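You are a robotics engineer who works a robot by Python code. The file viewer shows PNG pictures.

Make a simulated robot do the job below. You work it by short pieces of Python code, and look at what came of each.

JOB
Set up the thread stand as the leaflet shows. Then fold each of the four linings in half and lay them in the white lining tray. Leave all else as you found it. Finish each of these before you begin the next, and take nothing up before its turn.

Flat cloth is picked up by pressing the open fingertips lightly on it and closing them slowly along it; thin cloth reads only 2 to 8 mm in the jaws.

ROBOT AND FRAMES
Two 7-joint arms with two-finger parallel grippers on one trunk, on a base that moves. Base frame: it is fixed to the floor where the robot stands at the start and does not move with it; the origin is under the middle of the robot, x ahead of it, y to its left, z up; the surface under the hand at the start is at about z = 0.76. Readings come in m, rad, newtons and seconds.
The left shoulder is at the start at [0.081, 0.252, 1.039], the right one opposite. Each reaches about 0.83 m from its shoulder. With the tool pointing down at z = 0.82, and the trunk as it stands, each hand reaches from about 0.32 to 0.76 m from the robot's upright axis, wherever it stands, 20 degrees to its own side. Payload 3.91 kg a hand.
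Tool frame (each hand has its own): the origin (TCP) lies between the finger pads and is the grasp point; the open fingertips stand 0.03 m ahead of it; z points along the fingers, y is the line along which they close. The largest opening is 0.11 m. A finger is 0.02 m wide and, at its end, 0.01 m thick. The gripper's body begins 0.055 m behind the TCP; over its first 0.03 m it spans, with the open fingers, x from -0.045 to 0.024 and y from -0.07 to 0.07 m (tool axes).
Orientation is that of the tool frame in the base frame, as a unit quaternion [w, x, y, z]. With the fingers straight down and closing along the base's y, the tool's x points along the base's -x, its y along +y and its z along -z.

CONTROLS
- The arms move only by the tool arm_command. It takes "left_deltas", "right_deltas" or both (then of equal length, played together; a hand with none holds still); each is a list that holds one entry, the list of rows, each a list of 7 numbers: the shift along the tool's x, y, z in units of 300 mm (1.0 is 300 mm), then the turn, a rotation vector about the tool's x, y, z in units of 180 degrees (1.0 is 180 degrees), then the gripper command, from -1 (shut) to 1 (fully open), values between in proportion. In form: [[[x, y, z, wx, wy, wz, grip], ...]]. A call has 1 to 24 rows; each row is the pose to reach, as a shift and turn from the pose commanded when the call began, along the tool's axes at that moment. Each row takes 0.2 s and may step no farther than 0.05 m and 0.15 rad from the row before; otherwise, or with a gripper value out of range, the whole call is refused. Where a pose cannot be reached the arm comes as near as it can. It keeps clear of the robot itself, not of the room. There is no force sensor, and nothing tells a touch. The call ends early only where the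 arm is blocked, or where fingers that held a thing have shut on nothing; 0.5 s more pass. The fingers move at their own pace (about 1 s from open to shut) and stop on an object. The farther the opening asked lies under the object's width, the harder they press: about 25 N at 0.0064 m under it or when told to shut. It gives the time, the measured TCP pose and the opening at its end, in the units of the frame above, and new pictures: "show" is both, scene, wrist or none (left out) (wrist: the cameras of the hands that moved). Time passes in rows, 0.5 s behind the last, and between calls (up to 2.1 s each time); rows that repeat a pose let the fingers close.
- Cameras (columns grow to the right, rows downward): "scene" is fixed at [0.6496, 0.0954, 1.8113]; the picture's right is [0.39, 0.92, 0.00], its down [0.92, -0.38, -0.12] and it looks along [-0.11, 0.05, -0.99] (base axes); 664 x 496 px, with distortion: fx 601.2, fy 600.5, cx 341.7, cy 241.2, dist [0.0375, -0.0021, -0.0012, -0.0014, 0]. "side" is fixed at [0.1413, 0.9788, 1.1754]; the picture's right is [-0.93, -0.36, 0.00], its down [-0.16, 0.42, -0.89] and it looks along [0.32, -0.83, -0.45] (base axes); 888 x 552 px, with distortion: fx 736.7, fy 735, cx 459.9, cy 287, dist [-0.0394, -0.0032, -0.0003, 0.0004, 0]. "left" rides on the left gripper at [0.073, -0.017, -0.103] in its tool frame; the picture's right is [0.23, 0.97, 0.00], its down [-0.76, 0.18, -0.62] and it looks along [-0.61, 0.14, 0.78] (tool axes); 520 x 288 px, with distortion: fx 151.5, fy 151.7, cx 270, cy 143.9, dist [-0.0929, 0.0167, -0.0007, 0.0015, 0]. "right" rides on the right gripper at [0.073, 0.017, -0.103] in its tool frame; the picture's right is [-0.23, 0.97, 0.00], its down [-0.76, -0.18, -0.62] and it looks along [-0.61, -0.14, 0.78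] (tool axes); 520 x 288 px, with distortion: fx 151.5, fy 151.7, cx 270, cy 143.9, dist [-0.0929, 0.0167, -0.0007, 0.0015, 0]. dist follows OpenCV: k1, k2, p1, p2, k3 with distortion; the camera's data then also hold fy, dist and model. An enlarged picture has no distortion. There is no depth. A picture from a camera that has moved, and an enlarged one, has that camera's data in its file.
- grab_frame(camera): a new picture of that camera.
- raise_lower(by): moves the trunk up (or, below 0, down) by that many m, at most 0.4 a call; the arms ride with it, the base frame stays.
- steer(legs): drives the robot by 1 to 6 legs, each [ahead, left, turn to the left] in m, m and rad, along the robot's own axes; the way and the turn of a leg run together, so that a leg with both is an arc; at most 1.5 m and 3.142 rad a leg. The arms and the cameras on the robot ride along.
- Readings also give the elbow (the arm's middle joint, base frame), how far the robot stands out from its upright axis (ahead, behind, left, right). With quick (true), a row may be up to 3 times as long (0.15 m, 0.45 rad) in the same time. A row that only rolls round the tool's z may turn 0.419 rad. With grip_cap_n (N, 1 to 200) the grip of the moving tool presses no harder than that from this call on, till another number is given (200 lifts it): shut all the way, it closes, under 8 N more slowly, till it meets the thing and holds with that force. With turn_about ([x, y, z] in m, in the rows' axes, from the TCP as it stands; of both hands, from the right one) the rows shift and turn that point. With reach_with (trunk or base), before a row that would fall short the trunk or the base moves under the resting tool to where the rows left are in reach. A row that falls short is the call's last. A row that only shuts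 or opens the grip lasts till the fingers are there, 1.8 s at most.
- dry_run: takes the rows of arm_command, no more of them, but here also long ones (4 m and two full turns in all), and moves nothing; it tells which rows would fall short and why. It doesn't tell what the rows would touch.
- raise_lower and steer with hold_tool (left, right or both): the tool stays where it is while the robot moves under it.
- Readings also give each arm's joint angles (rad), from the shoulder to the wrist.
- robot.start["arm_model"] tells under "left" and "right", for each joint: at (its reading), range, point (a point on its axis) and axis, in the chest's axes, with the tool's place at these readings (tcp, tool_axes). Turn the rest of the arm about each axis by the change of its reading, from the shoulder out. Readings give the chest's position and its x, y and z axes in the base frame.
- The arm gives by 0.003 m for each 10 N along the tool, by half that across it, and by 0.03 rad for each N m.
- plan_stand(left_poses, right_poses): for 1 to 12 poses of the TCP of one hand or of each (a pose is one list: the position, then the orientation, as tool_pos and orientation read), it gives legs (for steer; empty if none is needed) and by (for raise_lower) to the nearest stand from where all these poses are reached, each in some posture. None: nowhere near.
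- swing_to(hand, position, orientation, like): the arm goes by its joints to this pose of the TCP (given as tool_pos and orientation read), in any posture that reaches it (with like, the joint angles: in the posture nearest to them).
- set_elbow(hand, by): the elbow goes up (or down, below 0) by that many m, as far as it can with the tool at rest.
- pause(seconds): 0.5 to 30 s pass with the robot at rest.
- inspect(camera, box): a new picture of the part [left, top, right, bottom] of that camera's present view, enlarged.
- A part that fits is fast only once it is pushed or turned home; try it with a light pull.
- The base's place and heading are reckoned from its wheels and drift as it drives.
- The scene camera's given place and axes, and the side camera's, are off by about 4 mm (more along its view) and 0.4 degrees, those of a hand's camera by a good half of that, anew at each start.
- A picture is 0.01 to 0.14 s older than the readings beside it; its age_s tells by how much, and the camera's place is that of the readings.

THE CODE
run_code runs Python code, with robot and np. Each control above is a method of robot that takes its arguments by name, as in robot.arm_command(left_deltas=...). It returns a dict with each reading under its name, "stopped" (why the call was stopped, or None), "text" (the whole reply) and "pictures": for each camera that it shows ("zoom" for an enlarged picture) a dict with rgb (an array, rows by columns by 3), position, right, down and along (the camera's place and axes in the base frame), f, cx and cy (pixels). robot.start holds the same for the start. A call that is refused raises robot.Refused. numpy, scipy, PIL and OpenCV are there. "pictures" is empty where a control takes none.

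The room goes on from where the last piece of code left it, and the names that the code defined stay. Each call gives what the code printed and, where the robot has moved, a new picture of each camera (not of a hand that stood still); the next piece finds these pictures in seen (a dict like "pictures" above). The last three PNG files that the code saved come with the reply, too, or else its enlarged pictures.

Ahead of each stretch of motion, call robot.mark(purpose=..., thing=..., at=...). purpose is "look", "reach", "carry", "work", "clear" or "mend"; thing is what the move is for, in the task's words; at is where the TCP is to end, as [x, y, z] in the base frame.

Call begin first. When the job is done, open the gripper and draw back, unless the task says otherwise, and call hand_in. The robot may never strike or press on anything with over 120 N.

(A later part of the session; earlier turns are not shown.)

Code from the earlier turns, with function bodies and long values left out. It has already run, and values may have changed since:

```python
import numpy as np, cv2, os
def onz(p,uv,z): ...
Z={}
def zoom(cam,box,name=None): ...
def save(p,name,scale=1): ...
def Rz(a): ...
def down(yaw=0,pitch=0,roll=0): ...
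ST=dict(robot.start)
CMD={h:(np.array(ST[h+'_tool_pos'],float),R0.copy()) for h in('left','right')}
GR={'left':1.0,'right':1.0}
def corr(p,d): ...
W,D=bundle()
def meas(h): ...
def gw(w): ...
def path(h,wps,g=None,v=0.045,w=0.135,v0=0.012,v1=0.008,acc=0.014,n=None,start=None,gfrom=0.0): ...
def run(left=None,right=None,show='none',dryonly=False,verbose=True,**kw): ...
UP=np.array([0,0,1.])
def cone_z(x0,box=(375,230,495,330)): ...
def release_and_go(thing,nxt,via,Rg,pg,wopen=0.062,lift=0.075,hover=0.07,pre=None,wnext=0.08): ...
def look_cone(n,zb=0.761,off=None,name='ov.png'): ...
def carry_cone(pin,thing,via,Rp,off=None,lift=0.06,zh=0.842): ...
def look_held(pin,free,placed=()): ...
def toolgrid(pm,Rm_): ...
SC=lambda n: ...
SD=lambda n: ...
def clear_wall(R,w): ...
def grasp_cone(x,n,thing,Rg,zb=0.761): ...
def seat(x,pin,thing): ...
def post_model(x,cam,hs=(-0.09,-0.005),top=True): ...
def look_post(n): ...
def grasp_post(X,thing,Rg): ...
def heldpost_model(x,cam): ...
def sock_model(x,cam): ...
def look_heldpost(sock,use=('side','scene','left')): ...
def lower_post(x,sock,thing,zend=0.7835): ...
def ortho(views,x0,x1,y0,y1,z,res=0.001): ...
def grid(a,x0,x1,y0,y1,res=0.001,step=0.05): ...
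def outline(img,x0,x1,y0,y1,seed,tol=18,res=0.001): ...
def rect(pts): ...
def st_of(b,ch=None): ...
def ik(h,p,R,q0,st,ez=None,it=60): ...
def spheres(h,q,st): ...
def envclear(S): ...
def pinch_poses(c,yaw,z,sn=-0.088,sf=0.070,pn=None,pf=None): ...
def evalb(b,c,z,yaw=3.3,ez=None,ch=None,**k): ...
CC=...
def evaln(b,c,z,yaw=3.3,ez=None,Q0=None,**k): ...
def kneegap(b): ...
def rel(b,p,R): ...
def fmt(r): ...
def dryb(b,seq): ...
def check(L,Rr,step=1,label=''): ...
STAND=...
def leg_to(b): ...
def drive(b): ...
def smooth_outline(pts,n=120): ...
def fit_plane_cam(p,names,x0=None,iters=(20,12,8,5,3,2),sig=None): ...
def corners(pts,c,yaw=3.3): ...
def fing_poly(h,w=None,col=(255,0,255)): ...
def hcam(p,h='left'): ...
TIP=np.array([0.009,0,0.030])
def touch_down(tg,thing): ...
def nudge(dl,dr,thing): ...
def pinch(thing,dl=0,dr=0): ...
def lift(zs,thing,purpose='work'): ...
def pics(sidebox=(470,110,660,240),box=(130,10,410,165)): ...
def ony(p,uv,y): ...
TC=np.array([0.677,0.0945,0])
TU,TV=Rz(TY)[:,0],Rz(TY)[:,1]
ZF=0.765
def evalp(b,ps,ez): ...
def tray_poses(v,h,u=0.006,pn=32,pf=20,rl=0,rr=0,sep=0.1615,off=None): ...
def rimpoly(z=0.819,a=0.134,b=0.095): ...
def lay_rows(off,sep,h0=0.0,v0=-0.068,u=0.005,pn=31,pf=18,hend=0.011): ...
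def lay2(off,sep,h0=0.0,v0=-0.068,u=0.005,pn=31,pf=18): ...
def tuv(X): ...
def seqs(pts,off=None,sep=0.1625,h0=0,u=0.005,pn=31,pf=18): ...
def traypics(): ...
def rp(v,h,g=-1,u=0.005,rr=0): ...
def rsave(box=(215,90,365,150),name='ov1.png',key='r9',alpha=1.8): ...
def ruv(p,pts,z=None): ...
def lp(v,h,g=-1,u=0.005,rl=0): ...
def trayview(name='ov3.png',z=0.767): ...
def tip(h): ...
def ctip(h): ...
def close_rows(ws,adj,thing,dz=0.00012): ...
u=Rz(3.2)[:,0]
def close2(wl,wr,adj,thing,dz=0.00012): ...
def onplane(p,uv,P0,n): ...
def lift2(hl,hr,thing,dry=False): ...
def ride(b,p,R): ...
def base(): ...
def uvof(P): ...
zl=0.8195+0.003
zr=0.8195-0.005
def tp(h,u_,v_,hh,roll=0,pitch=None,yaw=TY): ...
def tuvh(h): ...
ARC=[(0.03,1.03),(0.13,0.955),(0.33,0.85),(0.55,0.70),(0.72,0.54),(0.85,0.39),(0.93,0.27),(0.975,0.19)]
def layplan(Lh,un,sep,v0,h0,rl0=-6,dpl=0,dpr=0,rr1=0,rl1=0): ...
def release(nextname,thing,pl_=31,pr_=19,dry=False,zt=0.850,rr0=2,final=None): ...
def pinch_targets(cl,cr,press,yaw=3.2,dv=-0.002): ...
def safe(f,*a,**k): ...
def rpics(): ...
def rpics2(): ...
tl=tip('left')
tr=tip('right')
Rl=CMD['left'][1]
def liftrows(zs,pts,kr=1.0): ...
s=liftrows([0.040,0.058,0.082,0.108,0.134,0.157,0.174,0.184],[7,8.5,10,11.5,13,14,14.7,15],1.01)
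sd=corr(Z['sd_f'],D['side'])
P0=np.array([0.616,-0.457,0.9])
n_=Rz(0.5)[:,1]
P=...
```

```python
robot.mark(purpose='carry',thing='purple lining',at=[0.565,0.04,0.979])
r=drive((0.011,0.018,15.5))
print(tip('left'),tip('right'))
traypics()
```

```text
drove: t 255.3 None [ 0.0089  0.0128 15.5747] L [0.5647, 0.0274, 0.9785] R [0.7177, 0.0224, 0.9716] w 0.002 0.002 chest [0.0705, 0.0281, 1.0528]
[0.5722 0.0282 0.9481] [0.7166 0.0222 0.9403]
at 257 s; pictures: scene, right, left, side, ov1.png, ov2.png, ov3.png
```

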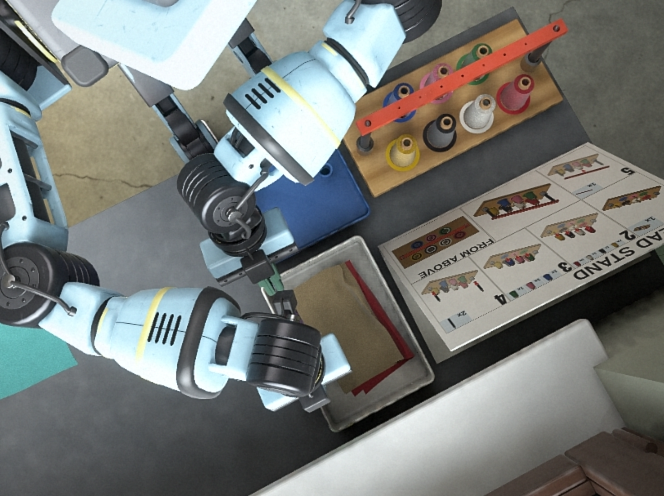

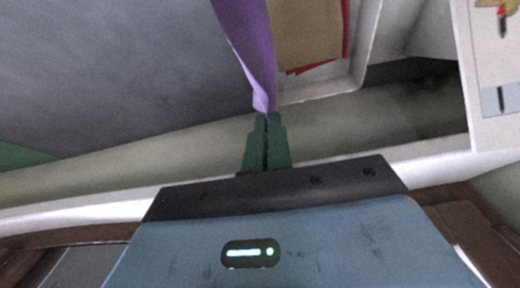

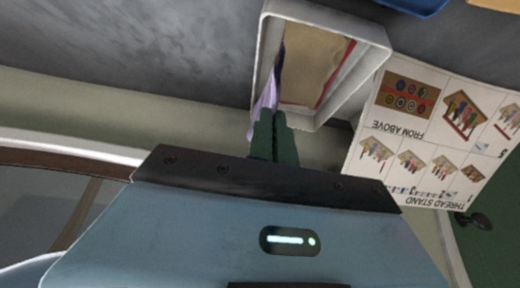

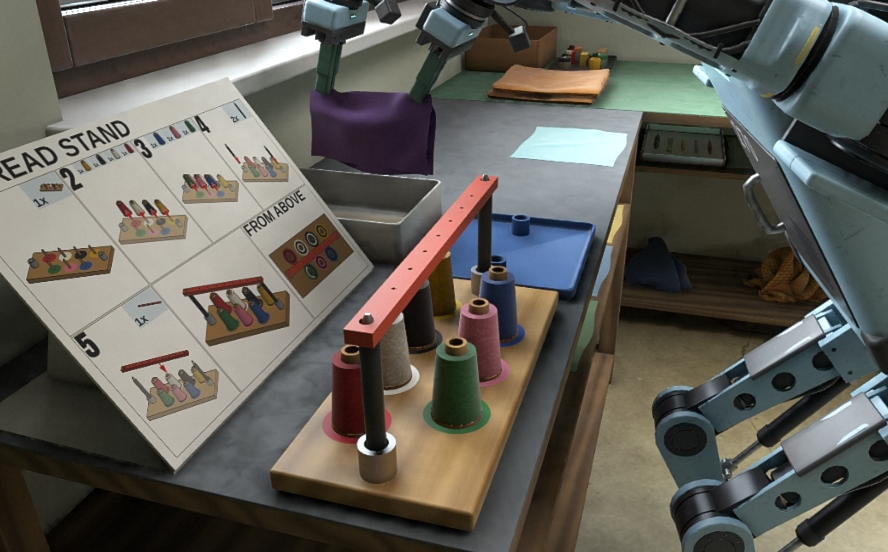

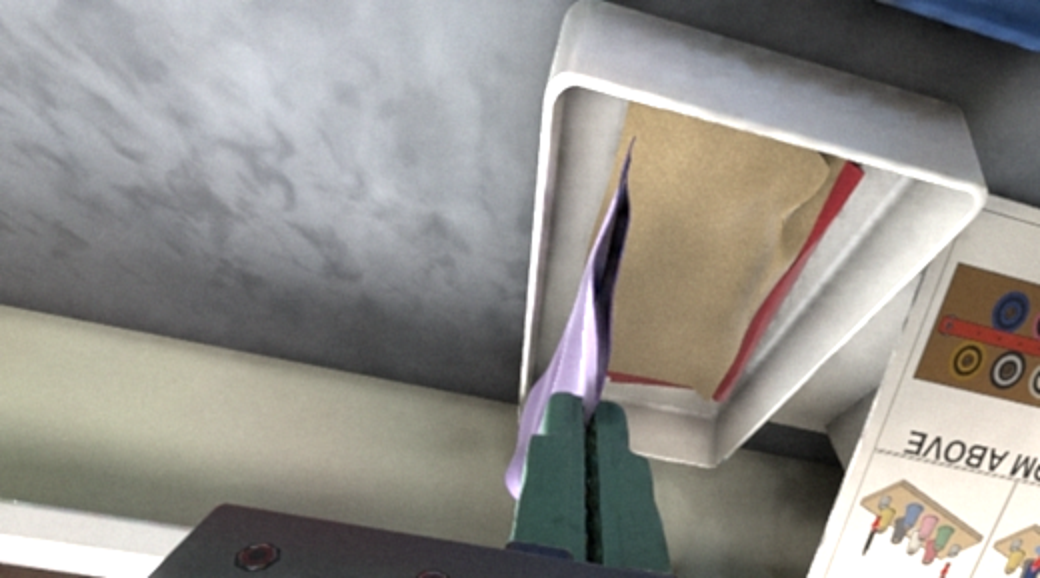

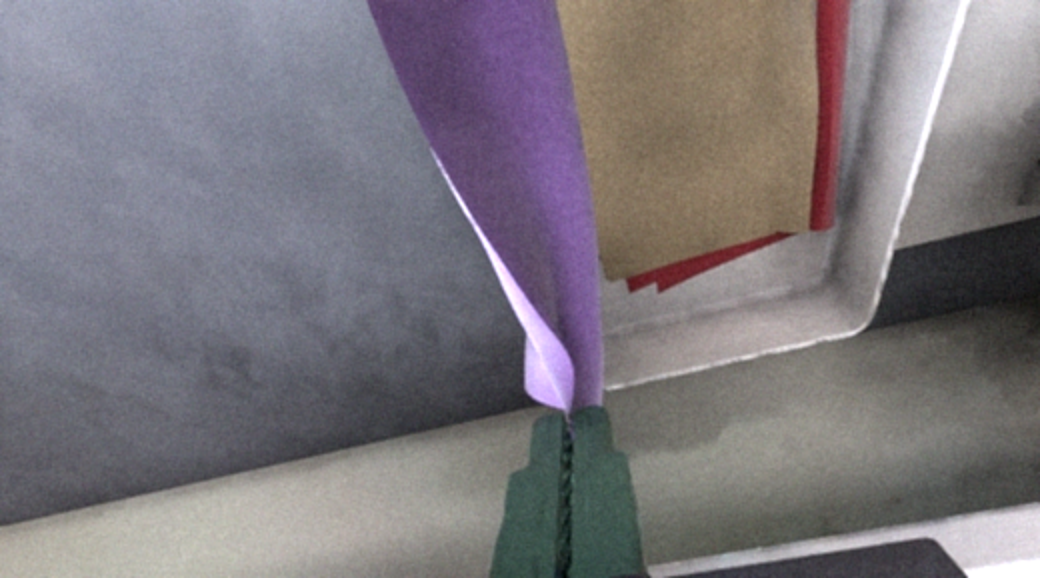

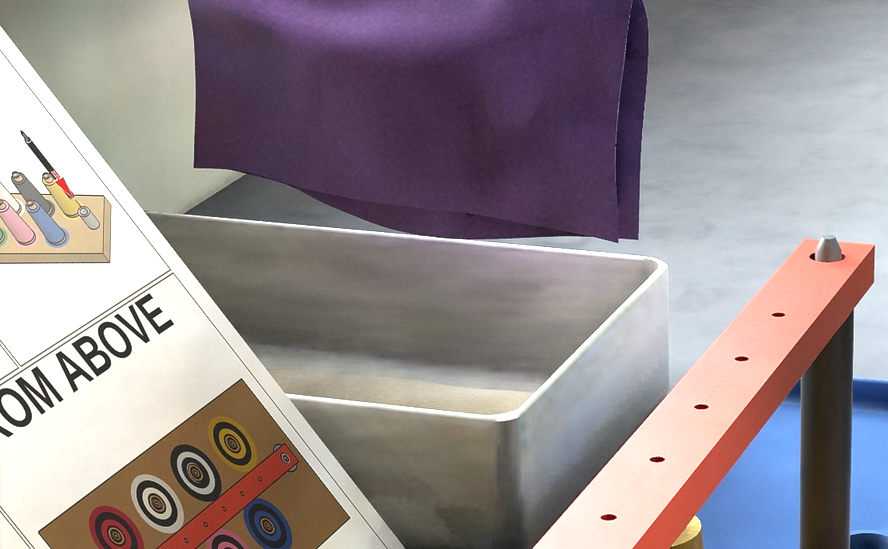

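```python
pl=hcam(Z['l8'],'left');pr=hcam(Z['r8'],'right')
print('L near rim',uvof(onz(pl,np.array([(620,90),(750,126),(850,155),(940,180)])/2,zl)))
print('L -v rim',uvof(onz(pl,np.array([(547,120),(537,230),(527,350)])/2,zl)))
print('L +v rim',uvof(onz(pl,np.array([(950,240),(850,337),(740,443)])/2,zl)))
print('R +v rim',uvof(onz(pr,np.array([(958,20),(920,160),(885,280)])/2,zr)))
print('R far rim',uvof(onz(pr,np.array([(615,387),(720,364),(830,338)])/2,zr)))
print('R tan/red corners',uvof(onz(pr,np.array([(608,280),(628,292),(659,293),(810,232)])/2,0.761)))
print(tuvh('left'),tuvh('right'))
sd=corr(Z['sd_f'],D['side'])
P=onplane(sd,np.array([(618,242),(638,239),(194,167),(450,239),(400,207)],float),np.array([0.57,0.023,0.9]),Rz(1)[:,1]);print(np.round(P,4),uvof(P))
```

```text
L near rim [[-127.1, -61.9], [-127.3, -9.7], [-127.1, 33.4], [-127.2, 74.1]]
L -v rim [[-110.8, -87.9], [-61.4, -87.5], [30.1, -86.1]]
L +v rim [[-106.0, 100.7], [-40.4, 101.4], [93.2, 102.4]]
R +v rim [[0.2, 86.8], [45.0, 88.3], [100.8, 88.8]]
R far rim [[131.2, -64.0], [131.8, 1.9], [130.9, 66.3]]
R tan/red corners [[90.2, -55.8], [101.4, -44.6], [107.4, -25.0], [93.2, 67.4]]
[-0.1107 -0.0629  0.1801] [ 0.0348 -0.0711  0.1803]
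[[0.5622 0.0229 0.8358]
 [0.5535 0.0227 0.838 ]
 [0.7566 0.0263 0.8477]
 [0.6376 0.0242 0.8288]
 [0.6599 0.0246 0.8402]] [[-120.0, -62.4], [-128.8, -61.9], [74.0, -74.3], [-44.8, -67.0], [-22.6, -68.4]]
at 257 s; pictures: none, as the robot has not moved
```

```python
def layplan(Lh,un,sep,v0,h0,rl0=-6,dpl=0,dpr=0,rr1=0,rl1=0,pr0=17,hend=0.0):
    s1={};s2={};n=None
    for h,uu,p0,dp,r1 in(('left',un,30,dpl,rl1),('right',un+sep,pr0,dpr,rr1)):
        c=tuvh(h);L=Lh[h];r0=rl0 if h=='left' else 0
        wps=[tp(h,c[0]+0.8*(uu-c[0]),c[1]+0.8*(v0-c[1]),c[2]-0.005,r0*0.6,p0),tp(h,uu,v0,c[2]-0.028,r0,p0),tp(h,uu,v0,L*1.14+h0,r0,p0)]
        s1[h]=path(h,wps,v=0.026,acc=0.008,v0=0.006,v1=0.008,n=n);n=len(s1[h])
        s2[h]=[(*tp(h,uu,v0+a*L,h0+b*L+hend*a*a,r0+(r1-r0)*min(1,a/0.85),p0+dp*min(1,a/0.9)),GR[h]) for a,b in ARC]
    return s1,s2
LH={'left':0.108,'right':0.099}
for un,dpl,dpr,rr1,rl1 in[(-0.085,2,0,2,0),(-0.085,3,1,3,2),(-0.085,2,-1,4,2),(-0.088,3,0,4,3)]:
    s1,s2=layplan(LH,un,0.1455,-0.068,0.001,dpl=dpl,dpr=dpr,rr1=rr1,rl1=rl1,pr0=15,hend=0.003)
    check(s1['left']+s2['left'],s1['right']+s2['right'],label=str((un,dpl,dpr,rr1,rl1)))
    run(s1['left']+s2['left'],s1['right']+s2['right'],dryonly=True)
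```

```text
(-0.085, 2, 0, 2, 0) {'-err': (-0.0, 0), 'bar': (0.038, 12), 'sill': (0.039, 5), 'leaf': (0.037, 12), 'arms': (0.021, 1)} end q {'left': array([ 2.35,  0.1 , -1.99,  1.59,  1.17, -1.05,  1.49]), 'right': array([ 2.07,  0.05, -1.53,  0.67, -1.83,  1.32, -2.3 ])} elbows [array([0.335, 0.369, 1.096]), array([ 0.471, -0.108,  1.014])]
dry 13 rows: every row is in reach
(-0.085, 3, 1, 3, 2) {'-err': (-0.0, 0), 'bar': (0.04, 12), 'sill': (0.039, 5), 'leaf': (0.037, 12), 'arms': (0.021, 1)} end q {'left': array([ 2.36,  0.08, -2.  ,  1.59,  1.15, -1.07,  1.51]), 'right': array([ 2.06,  0.08, -1.53,  0.73, -1.84,  1.3 , -2.26])} elbows [array([0.336, 0.362, 1.099]), array([ 0.474, -0.118,  1.012])]
dry 13 rows: every row is in reach
(-0.085, 2, -1, 4, 2) {'-err': (-0.0, 0), 'bar': (0.042, 12), 'sill': (0.038, 7), 'leaf': (0.04, 12), 'arms': (0.021, 1)} end q {'left': array([ 2.36,  0.08, -2.  ,  1.58,  1.18, -1.08,  1.48]), 'right': array([ 2.06,  0.06, -1.51,  0.67, -1.8 ,  1.31, -2.31])} elbows [array([0.337, 0.362, 1.098]), array([ 0.472, -0.112,  1.013])]
dry 13 rows: every row is in reach
(-0.088, 3, 0, 4, 3) {'-err': (-0.0, 0), 'bar': (0.041, 12), 'sill': (0.042, 5), 'leaf': (0.038, 12), 'arms': (0.022, 1)} end q {'left': array([ 2.37,  0.07, -2.01,  1.6 ,  1.15, -1.09,  1.51]), 'right': array([ 2.06,  0.09, -1.52,  0.74, -1.82,  1.31, -2.27])} elbows [array([0.337, 0.36 , 1.101]), array([ 0.475, -0.122,  1.012])]
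dry 13 rows: every row is in reach
at 257 s; pictures: scene, side
```

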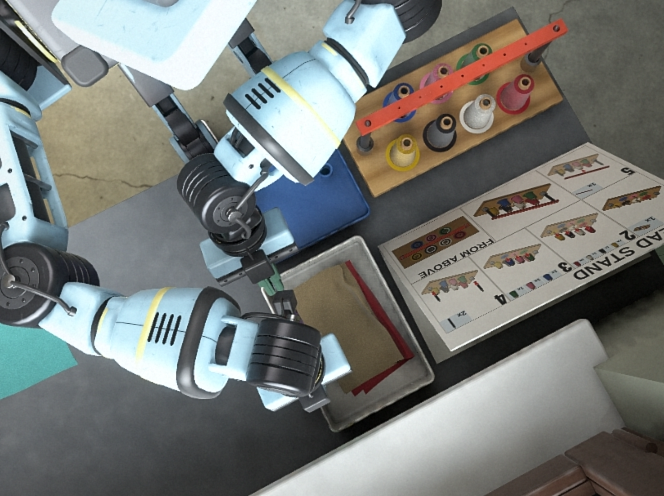

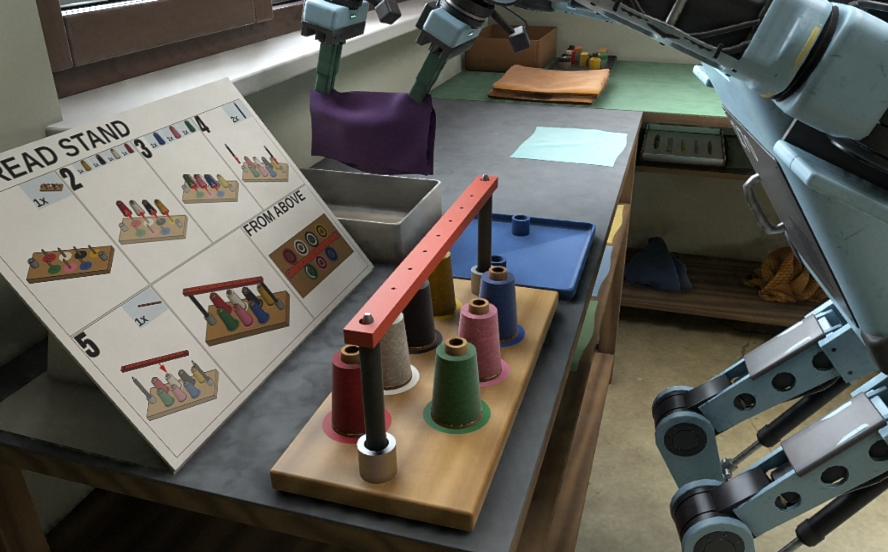

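```python
s1,s2=layplan(LH,-0.085,0.1455,-0.065,0.001,dpl=2,dpr=0,rr1=2,rl1=0,pr0=15,hend=0.003)
assert 'every row' in run(s1['left']+s2['left'],s1['right']+s2['right'],dryonly=True)
robot.mark(purpose='carry',thing='purple lining',at=list(s2['left'][-1][0]))
run(s1['left']+s2['left'][:1],s1['right']+s2['right'][:1]);print(tuvh('left'),tuvh('right'))
traypics()
```

```text
dry 13 rows: every row is in reach
left t 258.2 rows 6 pos [0.5904 0.0343 0.9105] err mm [ 0.1  0.5 -0.1] rot err deg [-0.16 -0.04 -0.04] w 0.002 q [2.426, -0.08, -1.799, 1.395, 1.384, -1.141, 1.401] elbow [0.342, 0.308, 1.1231]
right t 258.2 rows 6 pos [0.7419 0.0335 0.8943] err mm [-0.5  0.1  0. ] rot err deg [ 0.07 -0.3  -0.2 ] w 0.002 q [2.185, 0.333, -1.501, 1.005, -1.791, 1.478, -2.272] elbow [0.4881, -0.201, 1.0529]
[-0.0848 -0.0614  0.1122] [ 0.0602 -0.0618  0.103 ]
at 259 s; pictures: scene, right, left, side, ov1.png, ov2.png, ov3.png
```

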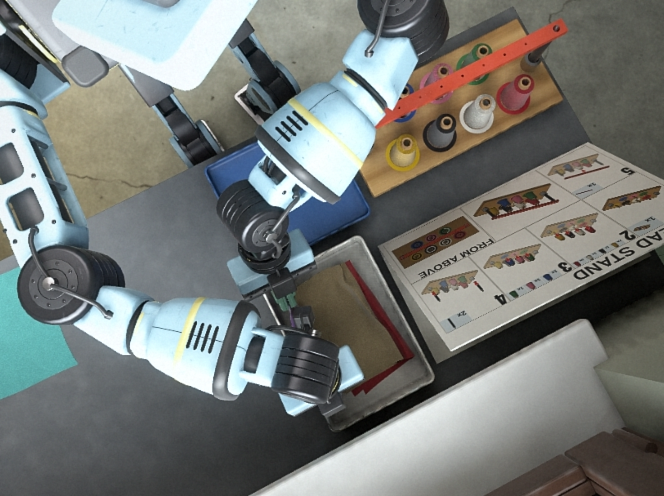

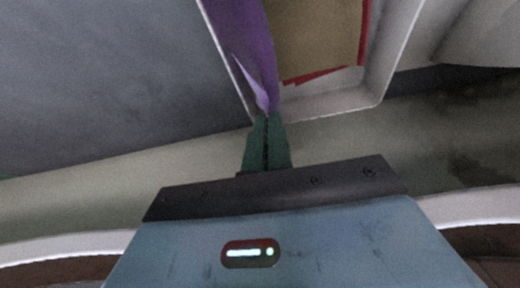

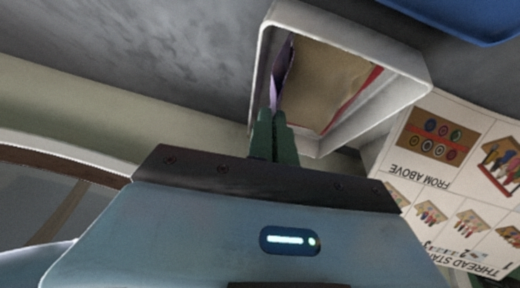

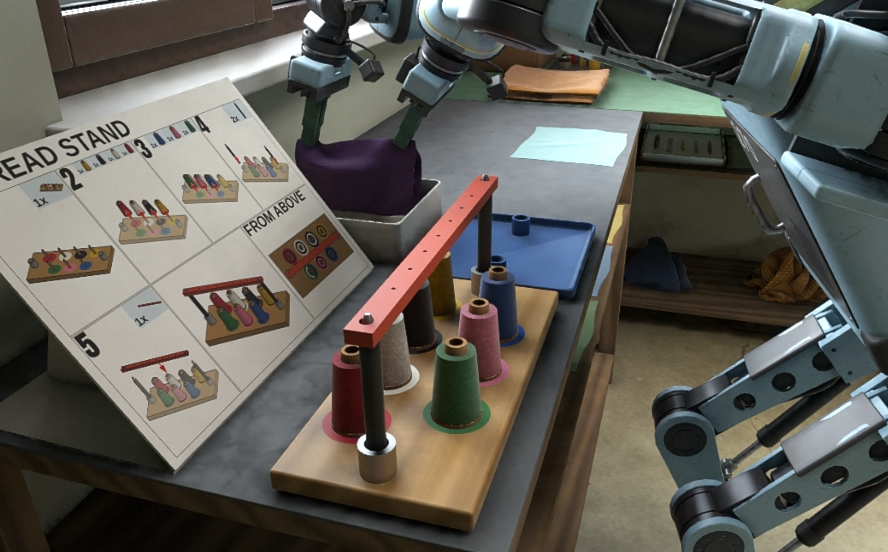

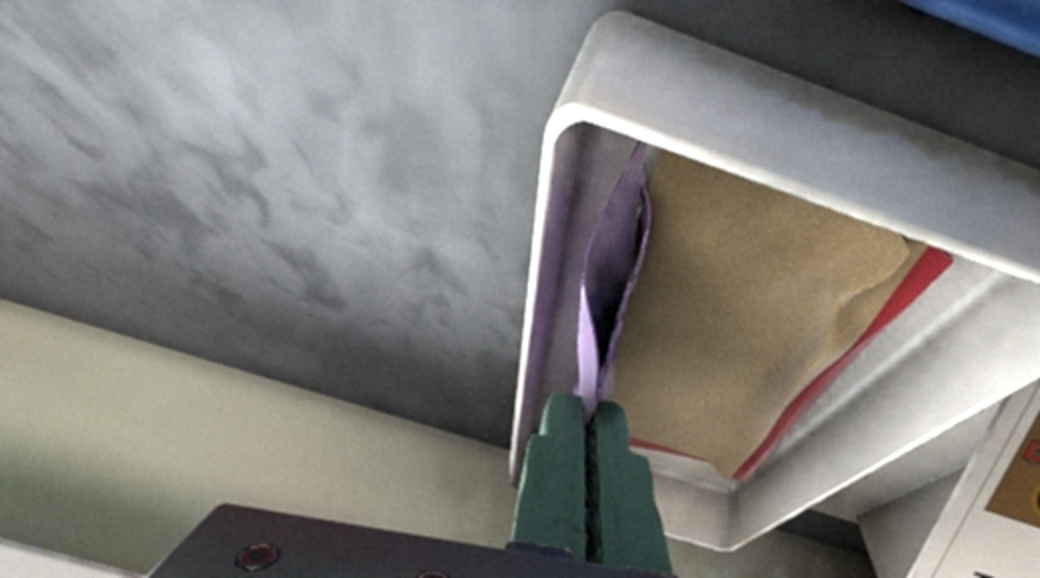

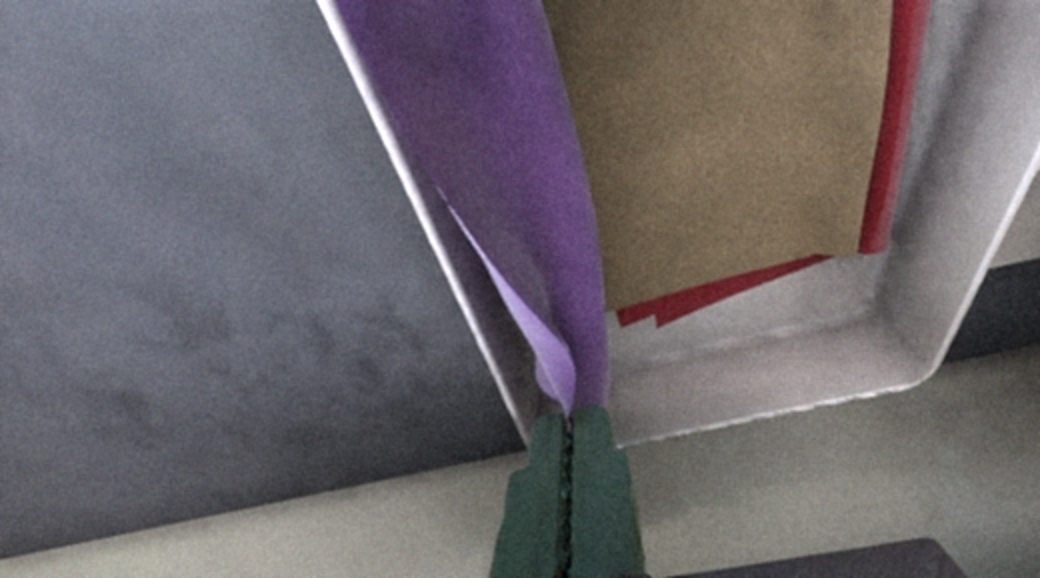

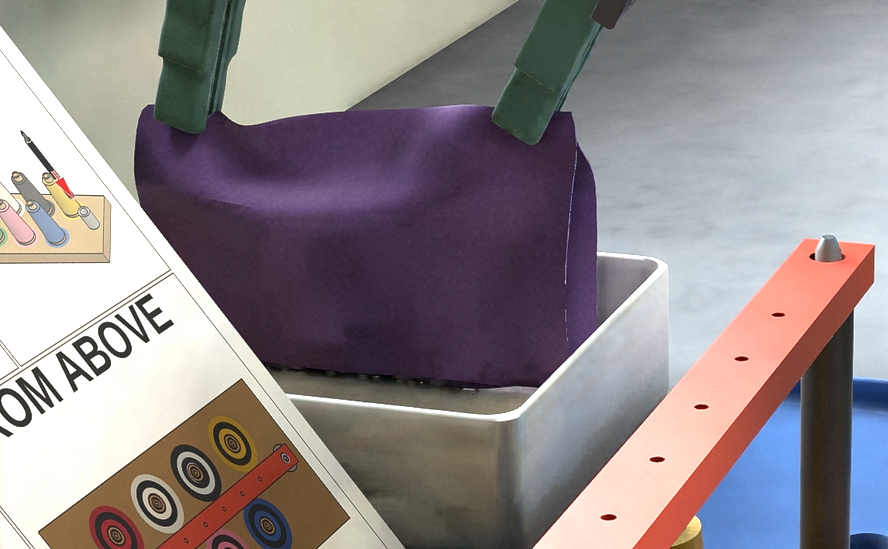

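```python
_,s2=layplan(LH,-0.085,0.1455,-0.065,0.000,dpl=2,dpr=0,rr1=2,rl1=0,pr0=15,hend=0.004)
s2={h:s[1:] for h,s in s2.items()}
assert 'every row' in run(s2['left'],s2['right'],dryonly=True)
robot.mark(purpose='carry',thing='purple lining',at=list(s2['left'][-1][0]))
run(s2['left'],s2['right']);print(tuvh('left'),tuvh('right'))
traypics()
```

```text
dry 7 rows: every row is in reach
left t 261.2 rows 7 pos [0.5814 0.1325 0.8223] err mm [-0.1  0.1 -0.2] rot err deg [-0.21  0.05 -0.03] w 0.002 q [2.337, 0.113, -1.976, 1.597, 1.154, -1.061, 1.487] elbow [0.3339, 0.374, 1.0929]
right t 261.2 rows 7 pos [0.7351 0.1256 0.8135] err mm [-0.1  0.  -0.4] rot err deg [ 0.11 -0.13 -0.3 ] w 0.002 q [2.061, 0.037, -1.529, 0.653, -1.829, 1.316, -2.295] elbow [0.47, -0.1042, 1.0149]
[-0.0851  0.0403  0.0241] [0.0605 0.0316 0.0222]
at 261 s; pictures: scene, right, left, side, ov1.png, ov2.png, ov3.png
```

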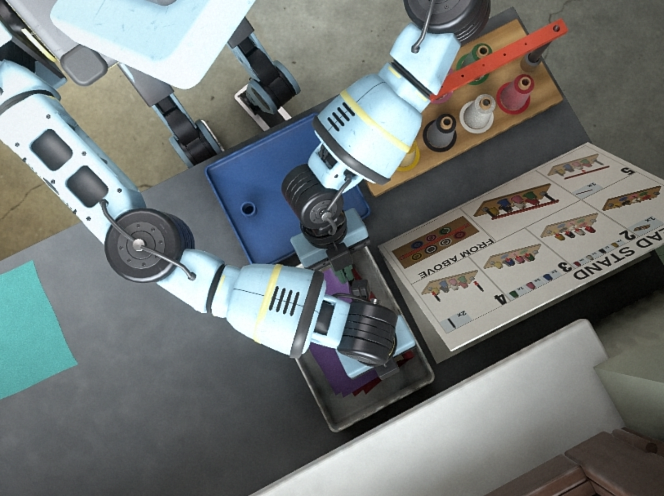

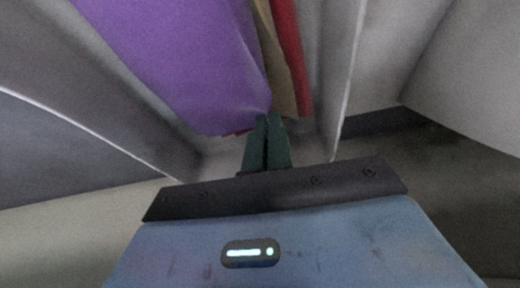

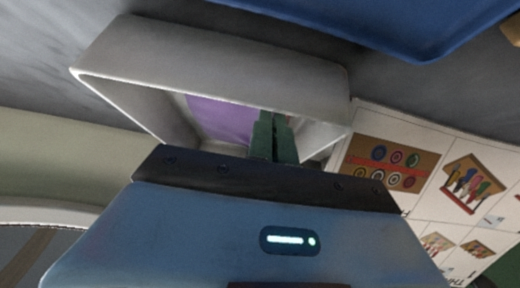

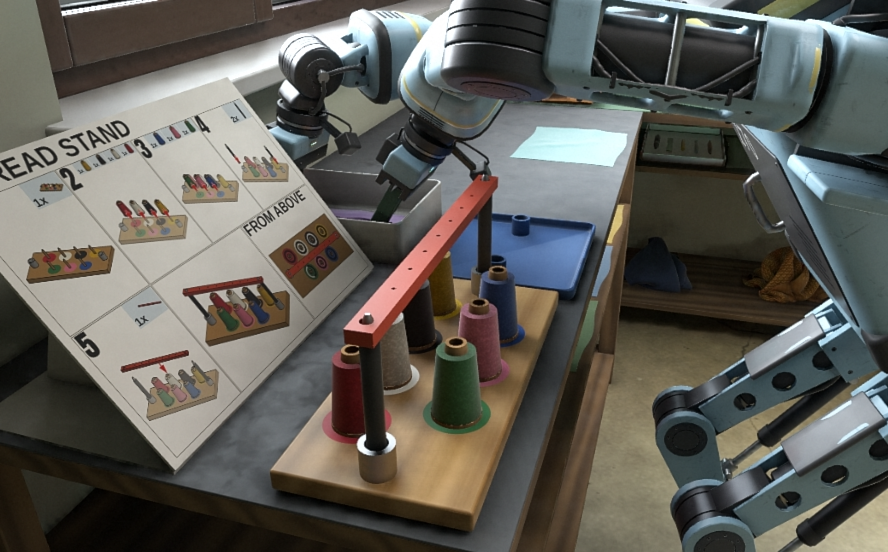

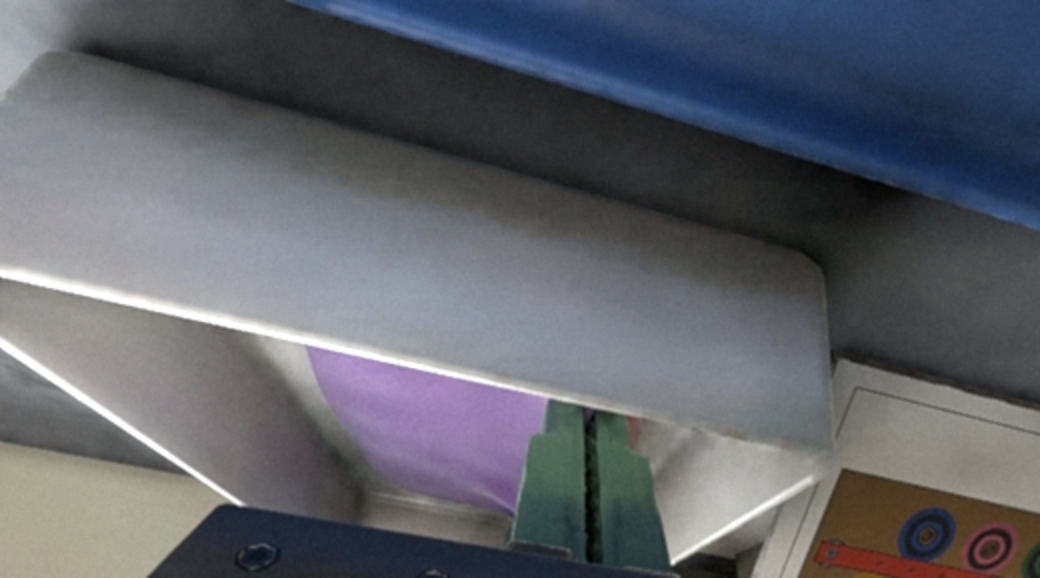

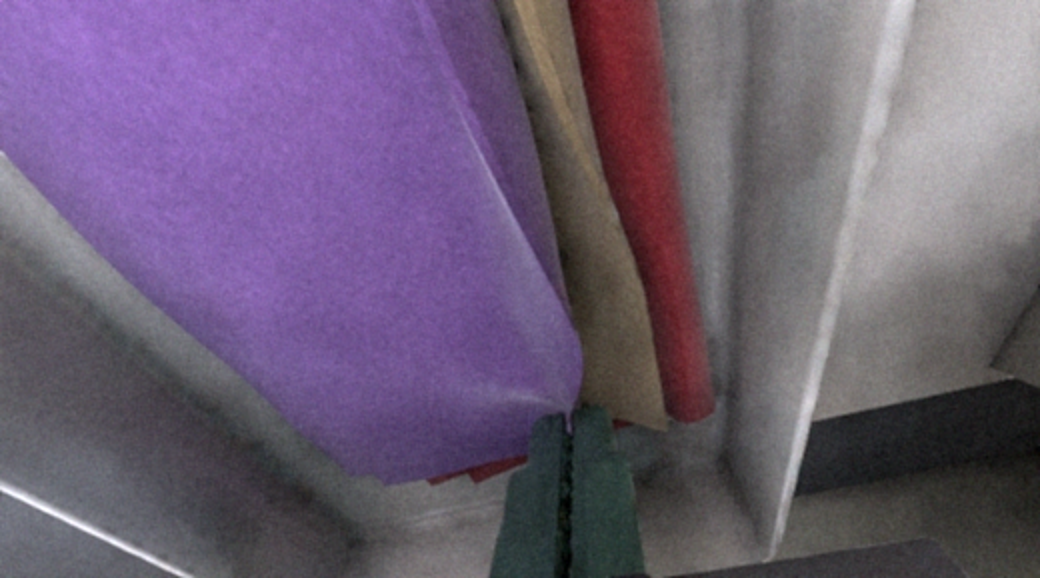

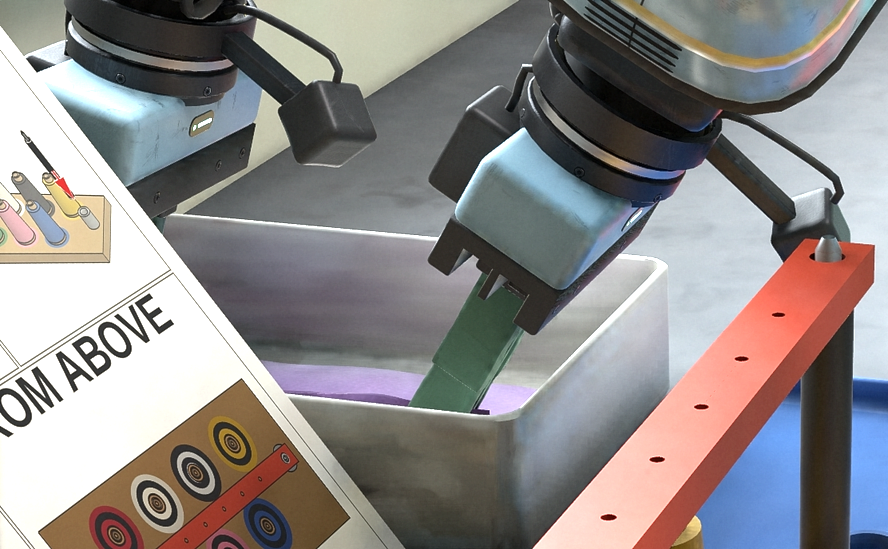

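```python
kw=dict(sn=-0.082,sf=0.072,pf=5);WOH={'left':0.050,'right':0.040}
def release(nextname,thing,pl_=31,pr_=19,dry=False,zt=0.850,rr0=2,final=None,kl=1.0):
    ps=pinch_poses(np.array(CC[nextname]),3.3,zt,**kw) if nextname else None
    s={};n=None;tail={}
    for h,pt,ro,k in(('left',pl_,0,0),('right',pr_,rr0,1)):
        c=tuvh(h)
        s[h]=[(*tp(h,c[0],c[1]+dv*(kl if h=='left' else 1),c[2]+dh,ro+k*dr,pt),gw(w)) for dv,dh,w,dr in[(0.001,0.001,0.022,0),(0.004,0.004,0.032,1),(0.007,0.010,0.035,2),(0.008,0.020,0.035,3),(0.005,0.034,0.035,3)]]
    for h in('right','left'):
        st=s[h][-1][:2]
        P=rel(STAND[nextname],*ps[h]) if nextname else final[h]
        mid=(st[0]+(P[0]-st[0])*[0.1,0.2,0.9],st[1])
        tail[h]=path(h,[mid,P],g=gw(WOH[h]) if nextname else 1,v=0.035,v0=0.016,start=st,n=n);n=len(tail[h]);tail[h][0]=(*tail[h][0][:2],gw(0.035));s[h]+=tail[h]
    check(s['left'],s['right']);t=run(s['left'],s['right'],dryonly=True)
    if dry or 'every row' not in t: return s
    robot.mark(purpose='clear',thing=thing,at=list(s['left'][-1][0]));run(s['left'],s['right']);return s
for z in(0.761,0.85,0.945): print(z,fmt(evaln(STAND['teal'],np.array(CC['teal']),z,**kw)))
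s=release('teal','purple lining',pl_=32,pr_=15,dry=True,zt=0.853)
for h in s:
    print(h,[np.round(np.r_[(x[0]+x[1]@TIP-TC)@TU,(x[0]+x[1]@TIP-TC)@TV,(x[0]+x[1]@TIP)[2]-ZF],3).tolist() for x in s[h]])
```

```text
0.761 err 0.000 arms 0.054 (17, 18) bar 0.392 sill 0.268 leaf 0.503 L [ 2.25 -0.08 -1.9   1.91  1.02 -1.37  1.91] R [ 2.25  0.45 -1.89  1.53 -1.56  1.27 -1.86]
0.85 err 0.000 arms 0.054 (17, 18) bar 0.376 sill 0.265 leaf 0.492 L [ 2.22 -0.02 -1.6   1.94  1.1  -1.62  1.76] R [ 2.22  0.49 -1.58  1.55 -1.59  1.57 -1.88]
0.945 err 0.000 arms 0.054 (17, 18) bar 0.385 sill 0.278 leaf 0.498 L [ 2.19 -0.05 -1.29  1.89  1.16 -1.88  1.61] R [ 2.19  0.43 -1.24  1.47 -1.66  1.89 -1.92]
 {'-err': (-0.0, 0), 'bar': (0.037, 0), 'sill': (0.04, 4), 'leaf': (0.025, 3), 'arms': (0.025, 0)} end q {'left': array([ 2.5 , -0.05, -1.82,  1.95,  1.28, -1.33,  1.88]), 'right': array([ 2.15,  0.49, -1.47,  1.55, -1.66,  1.64, -1.88])} elbows [array([0.333, 0.314, 1.151]), array([ 0.486, -0.252,  1.044])]
dry 12 rows: every row is in reach
left [[-0.084, 0.046, 0.028], [-0.084, 0.049, 0.031], [-0.084, 0.052, 0.037], [-0.084, 0.053, 0.047], [-0.084, 0.05, 0.061], [-0.092, 0.039, 0.078], [-0.113, 0.019, 0.086], [-0.142, 0.0, 0.087], [-0.171, -0.016, 0.088], [-0.202, -0.03, 0.088], [-0.227, -0.041, 0.088], [-0.24, -0.046, 0.088]]
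right [[0.06, 0.029, 0.018], [0.06, 0.032, 0.021], [0.06, 0.035, 0.027], [0.06, 0.036, 0.037], [0.06, 0.033, 0.051], [0.055, 0.026, 0.07], [0.038, 0.01, 0.085], [0.01, -0.006, 0.086], [-0.02, -0.02, 0.087], [-0.05, -0.033, 0.088], [-0.073, -0.043, 0.088], [-0.086, -0.048, 0.088]]
at 261 s; pictures: scene, side
```

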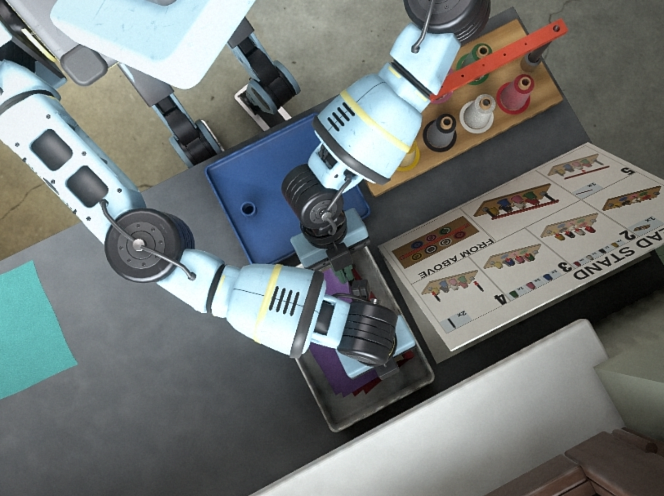

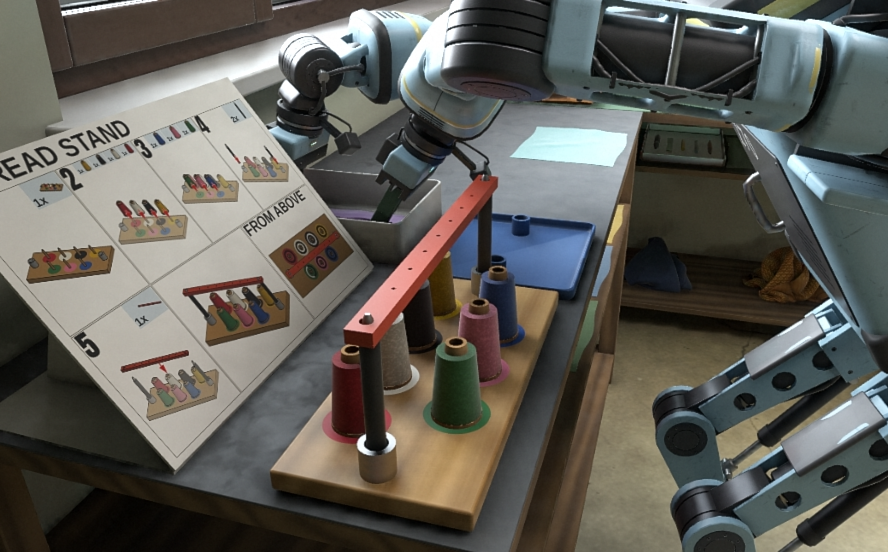

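```python
s=release('teal','purple lining',pl_=32,pr_=15,zt=0.853)
traypics();vt=trayview('ov3.png',0.772)
```

```text
{'-err': (-0.0, 0), 'bar': (0.037, 0), 'sill': (0.04, 4), 'leaf': (0.025, 3), 'arms': (0.025, 0)} end q {'left': array([ 2.5 , -0.05, -1.82,  1.95,  1.28, -1.33,  1.88]), 'right': array([ 2.15,  0.49, -1.47,  1.55, -1.66,  1.64, -1.88])} elbows [array([0.333, 0.314, 1.151]), array([ 0.486, -0.252,  1.044])]
dry 12 rows: every row is in reach
left t 264.1 rows 12 pos [0.4343 0.029  0.8832] err mm [ 0.1 -0.  -0.3] rot err deg [-0.14 -0.05 -0.23] w 0.0502 q [2.515, -0.054, -1.817, 1.957, 1.286, -1.318, 1.881] elbow [0.332, 0.314, 1.152]
right t 264.1 rows 12 pos [0.601  0.0402 0.8838] err mm [-0.4 -0.2  0.1] rot err deg [-0.05 -0.05  0.03] w 0.04 q [2.15, 0.485, -1.471, 1.555, -1.66, 1.644, -1.874] elbow [0.4859, -0.2519, 1.0428]
at 264 s; pictures: scene, right, left, side, ov1.png, ov2.png, ov3.png
```

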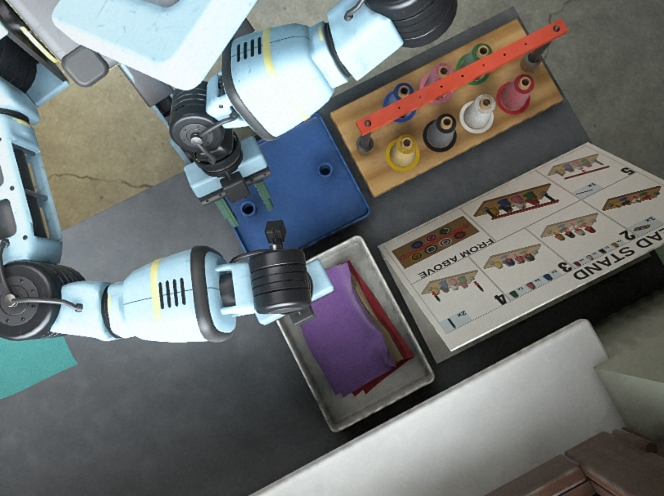

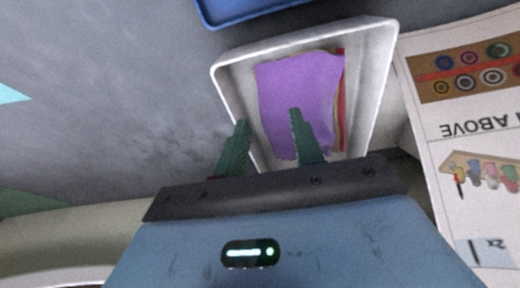

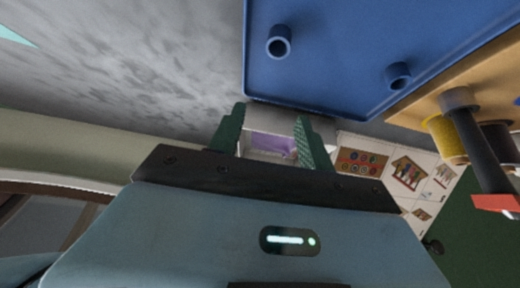

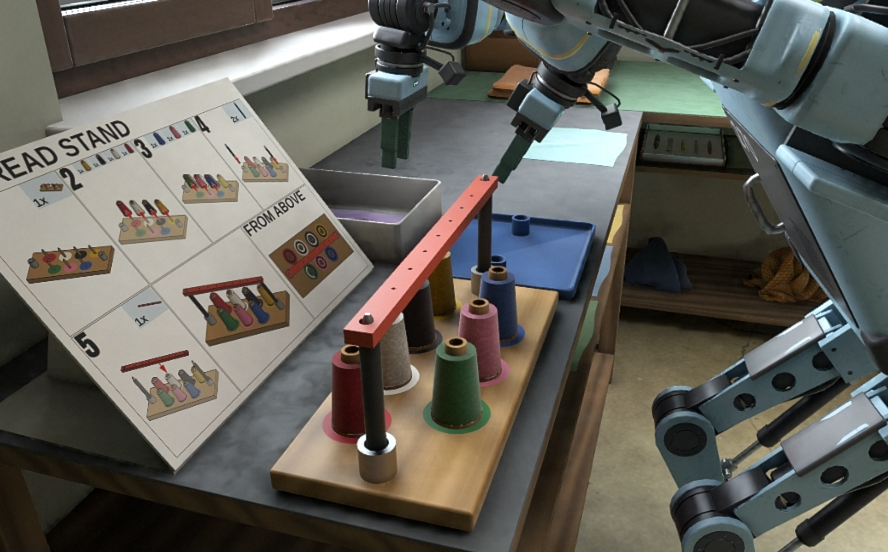

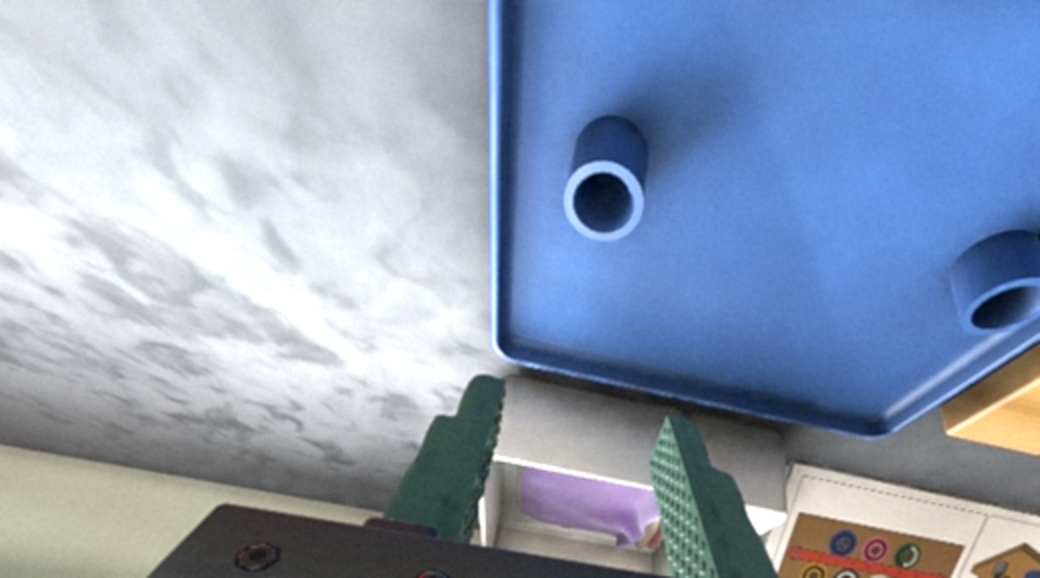

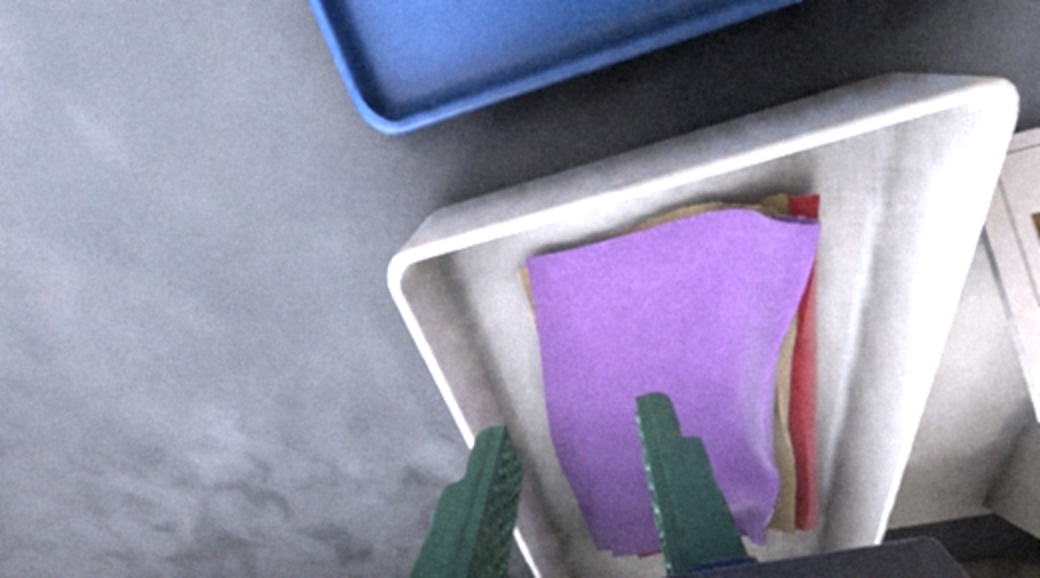

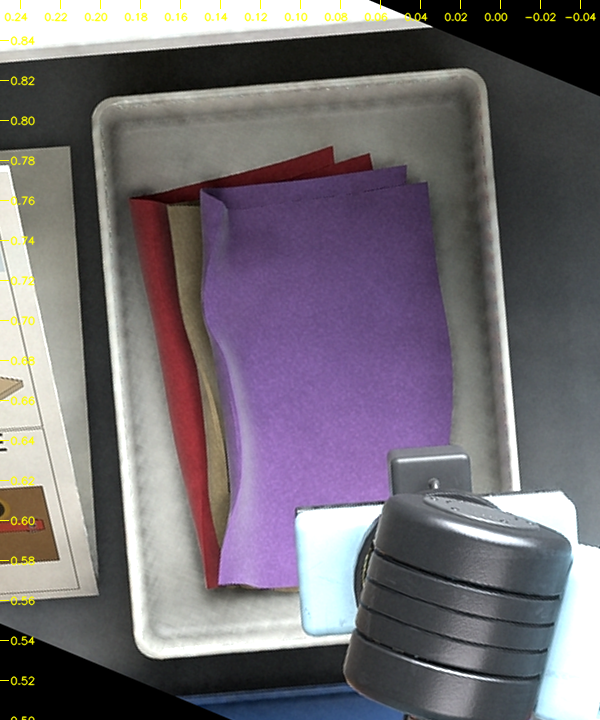

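```python
robot.mark(purpose='reach',thing='teal lining',at=[0.371,-0.488,0.883])
r=drive(STAND['teal'])
print(tip('left'),tip('right'))
save(zoom('left',[120,0,420,170],'l7'),'ov1.png',2);save(zoom('right',[120,0,420,170],'r7'),'ov2.png',2)
vt=trayview('ov3.png',0.772)
```

```text
drove: t 269.1 None [-0.0586 -0.4902 15.0993] L [0.3684, -0.4761, 0.8831] R [0.5355, -0.4664, 0.8839] w 0.0502 0.04 chest [0.0048, -0.4743, 1.0528]
[ 0.3756 -0.4758  0.8526] [ 0.5292 -0.4668  0.8532]
at 269 s; pictures: scene, right, left, side, ov1.png, ov2.png, ov3.png
```

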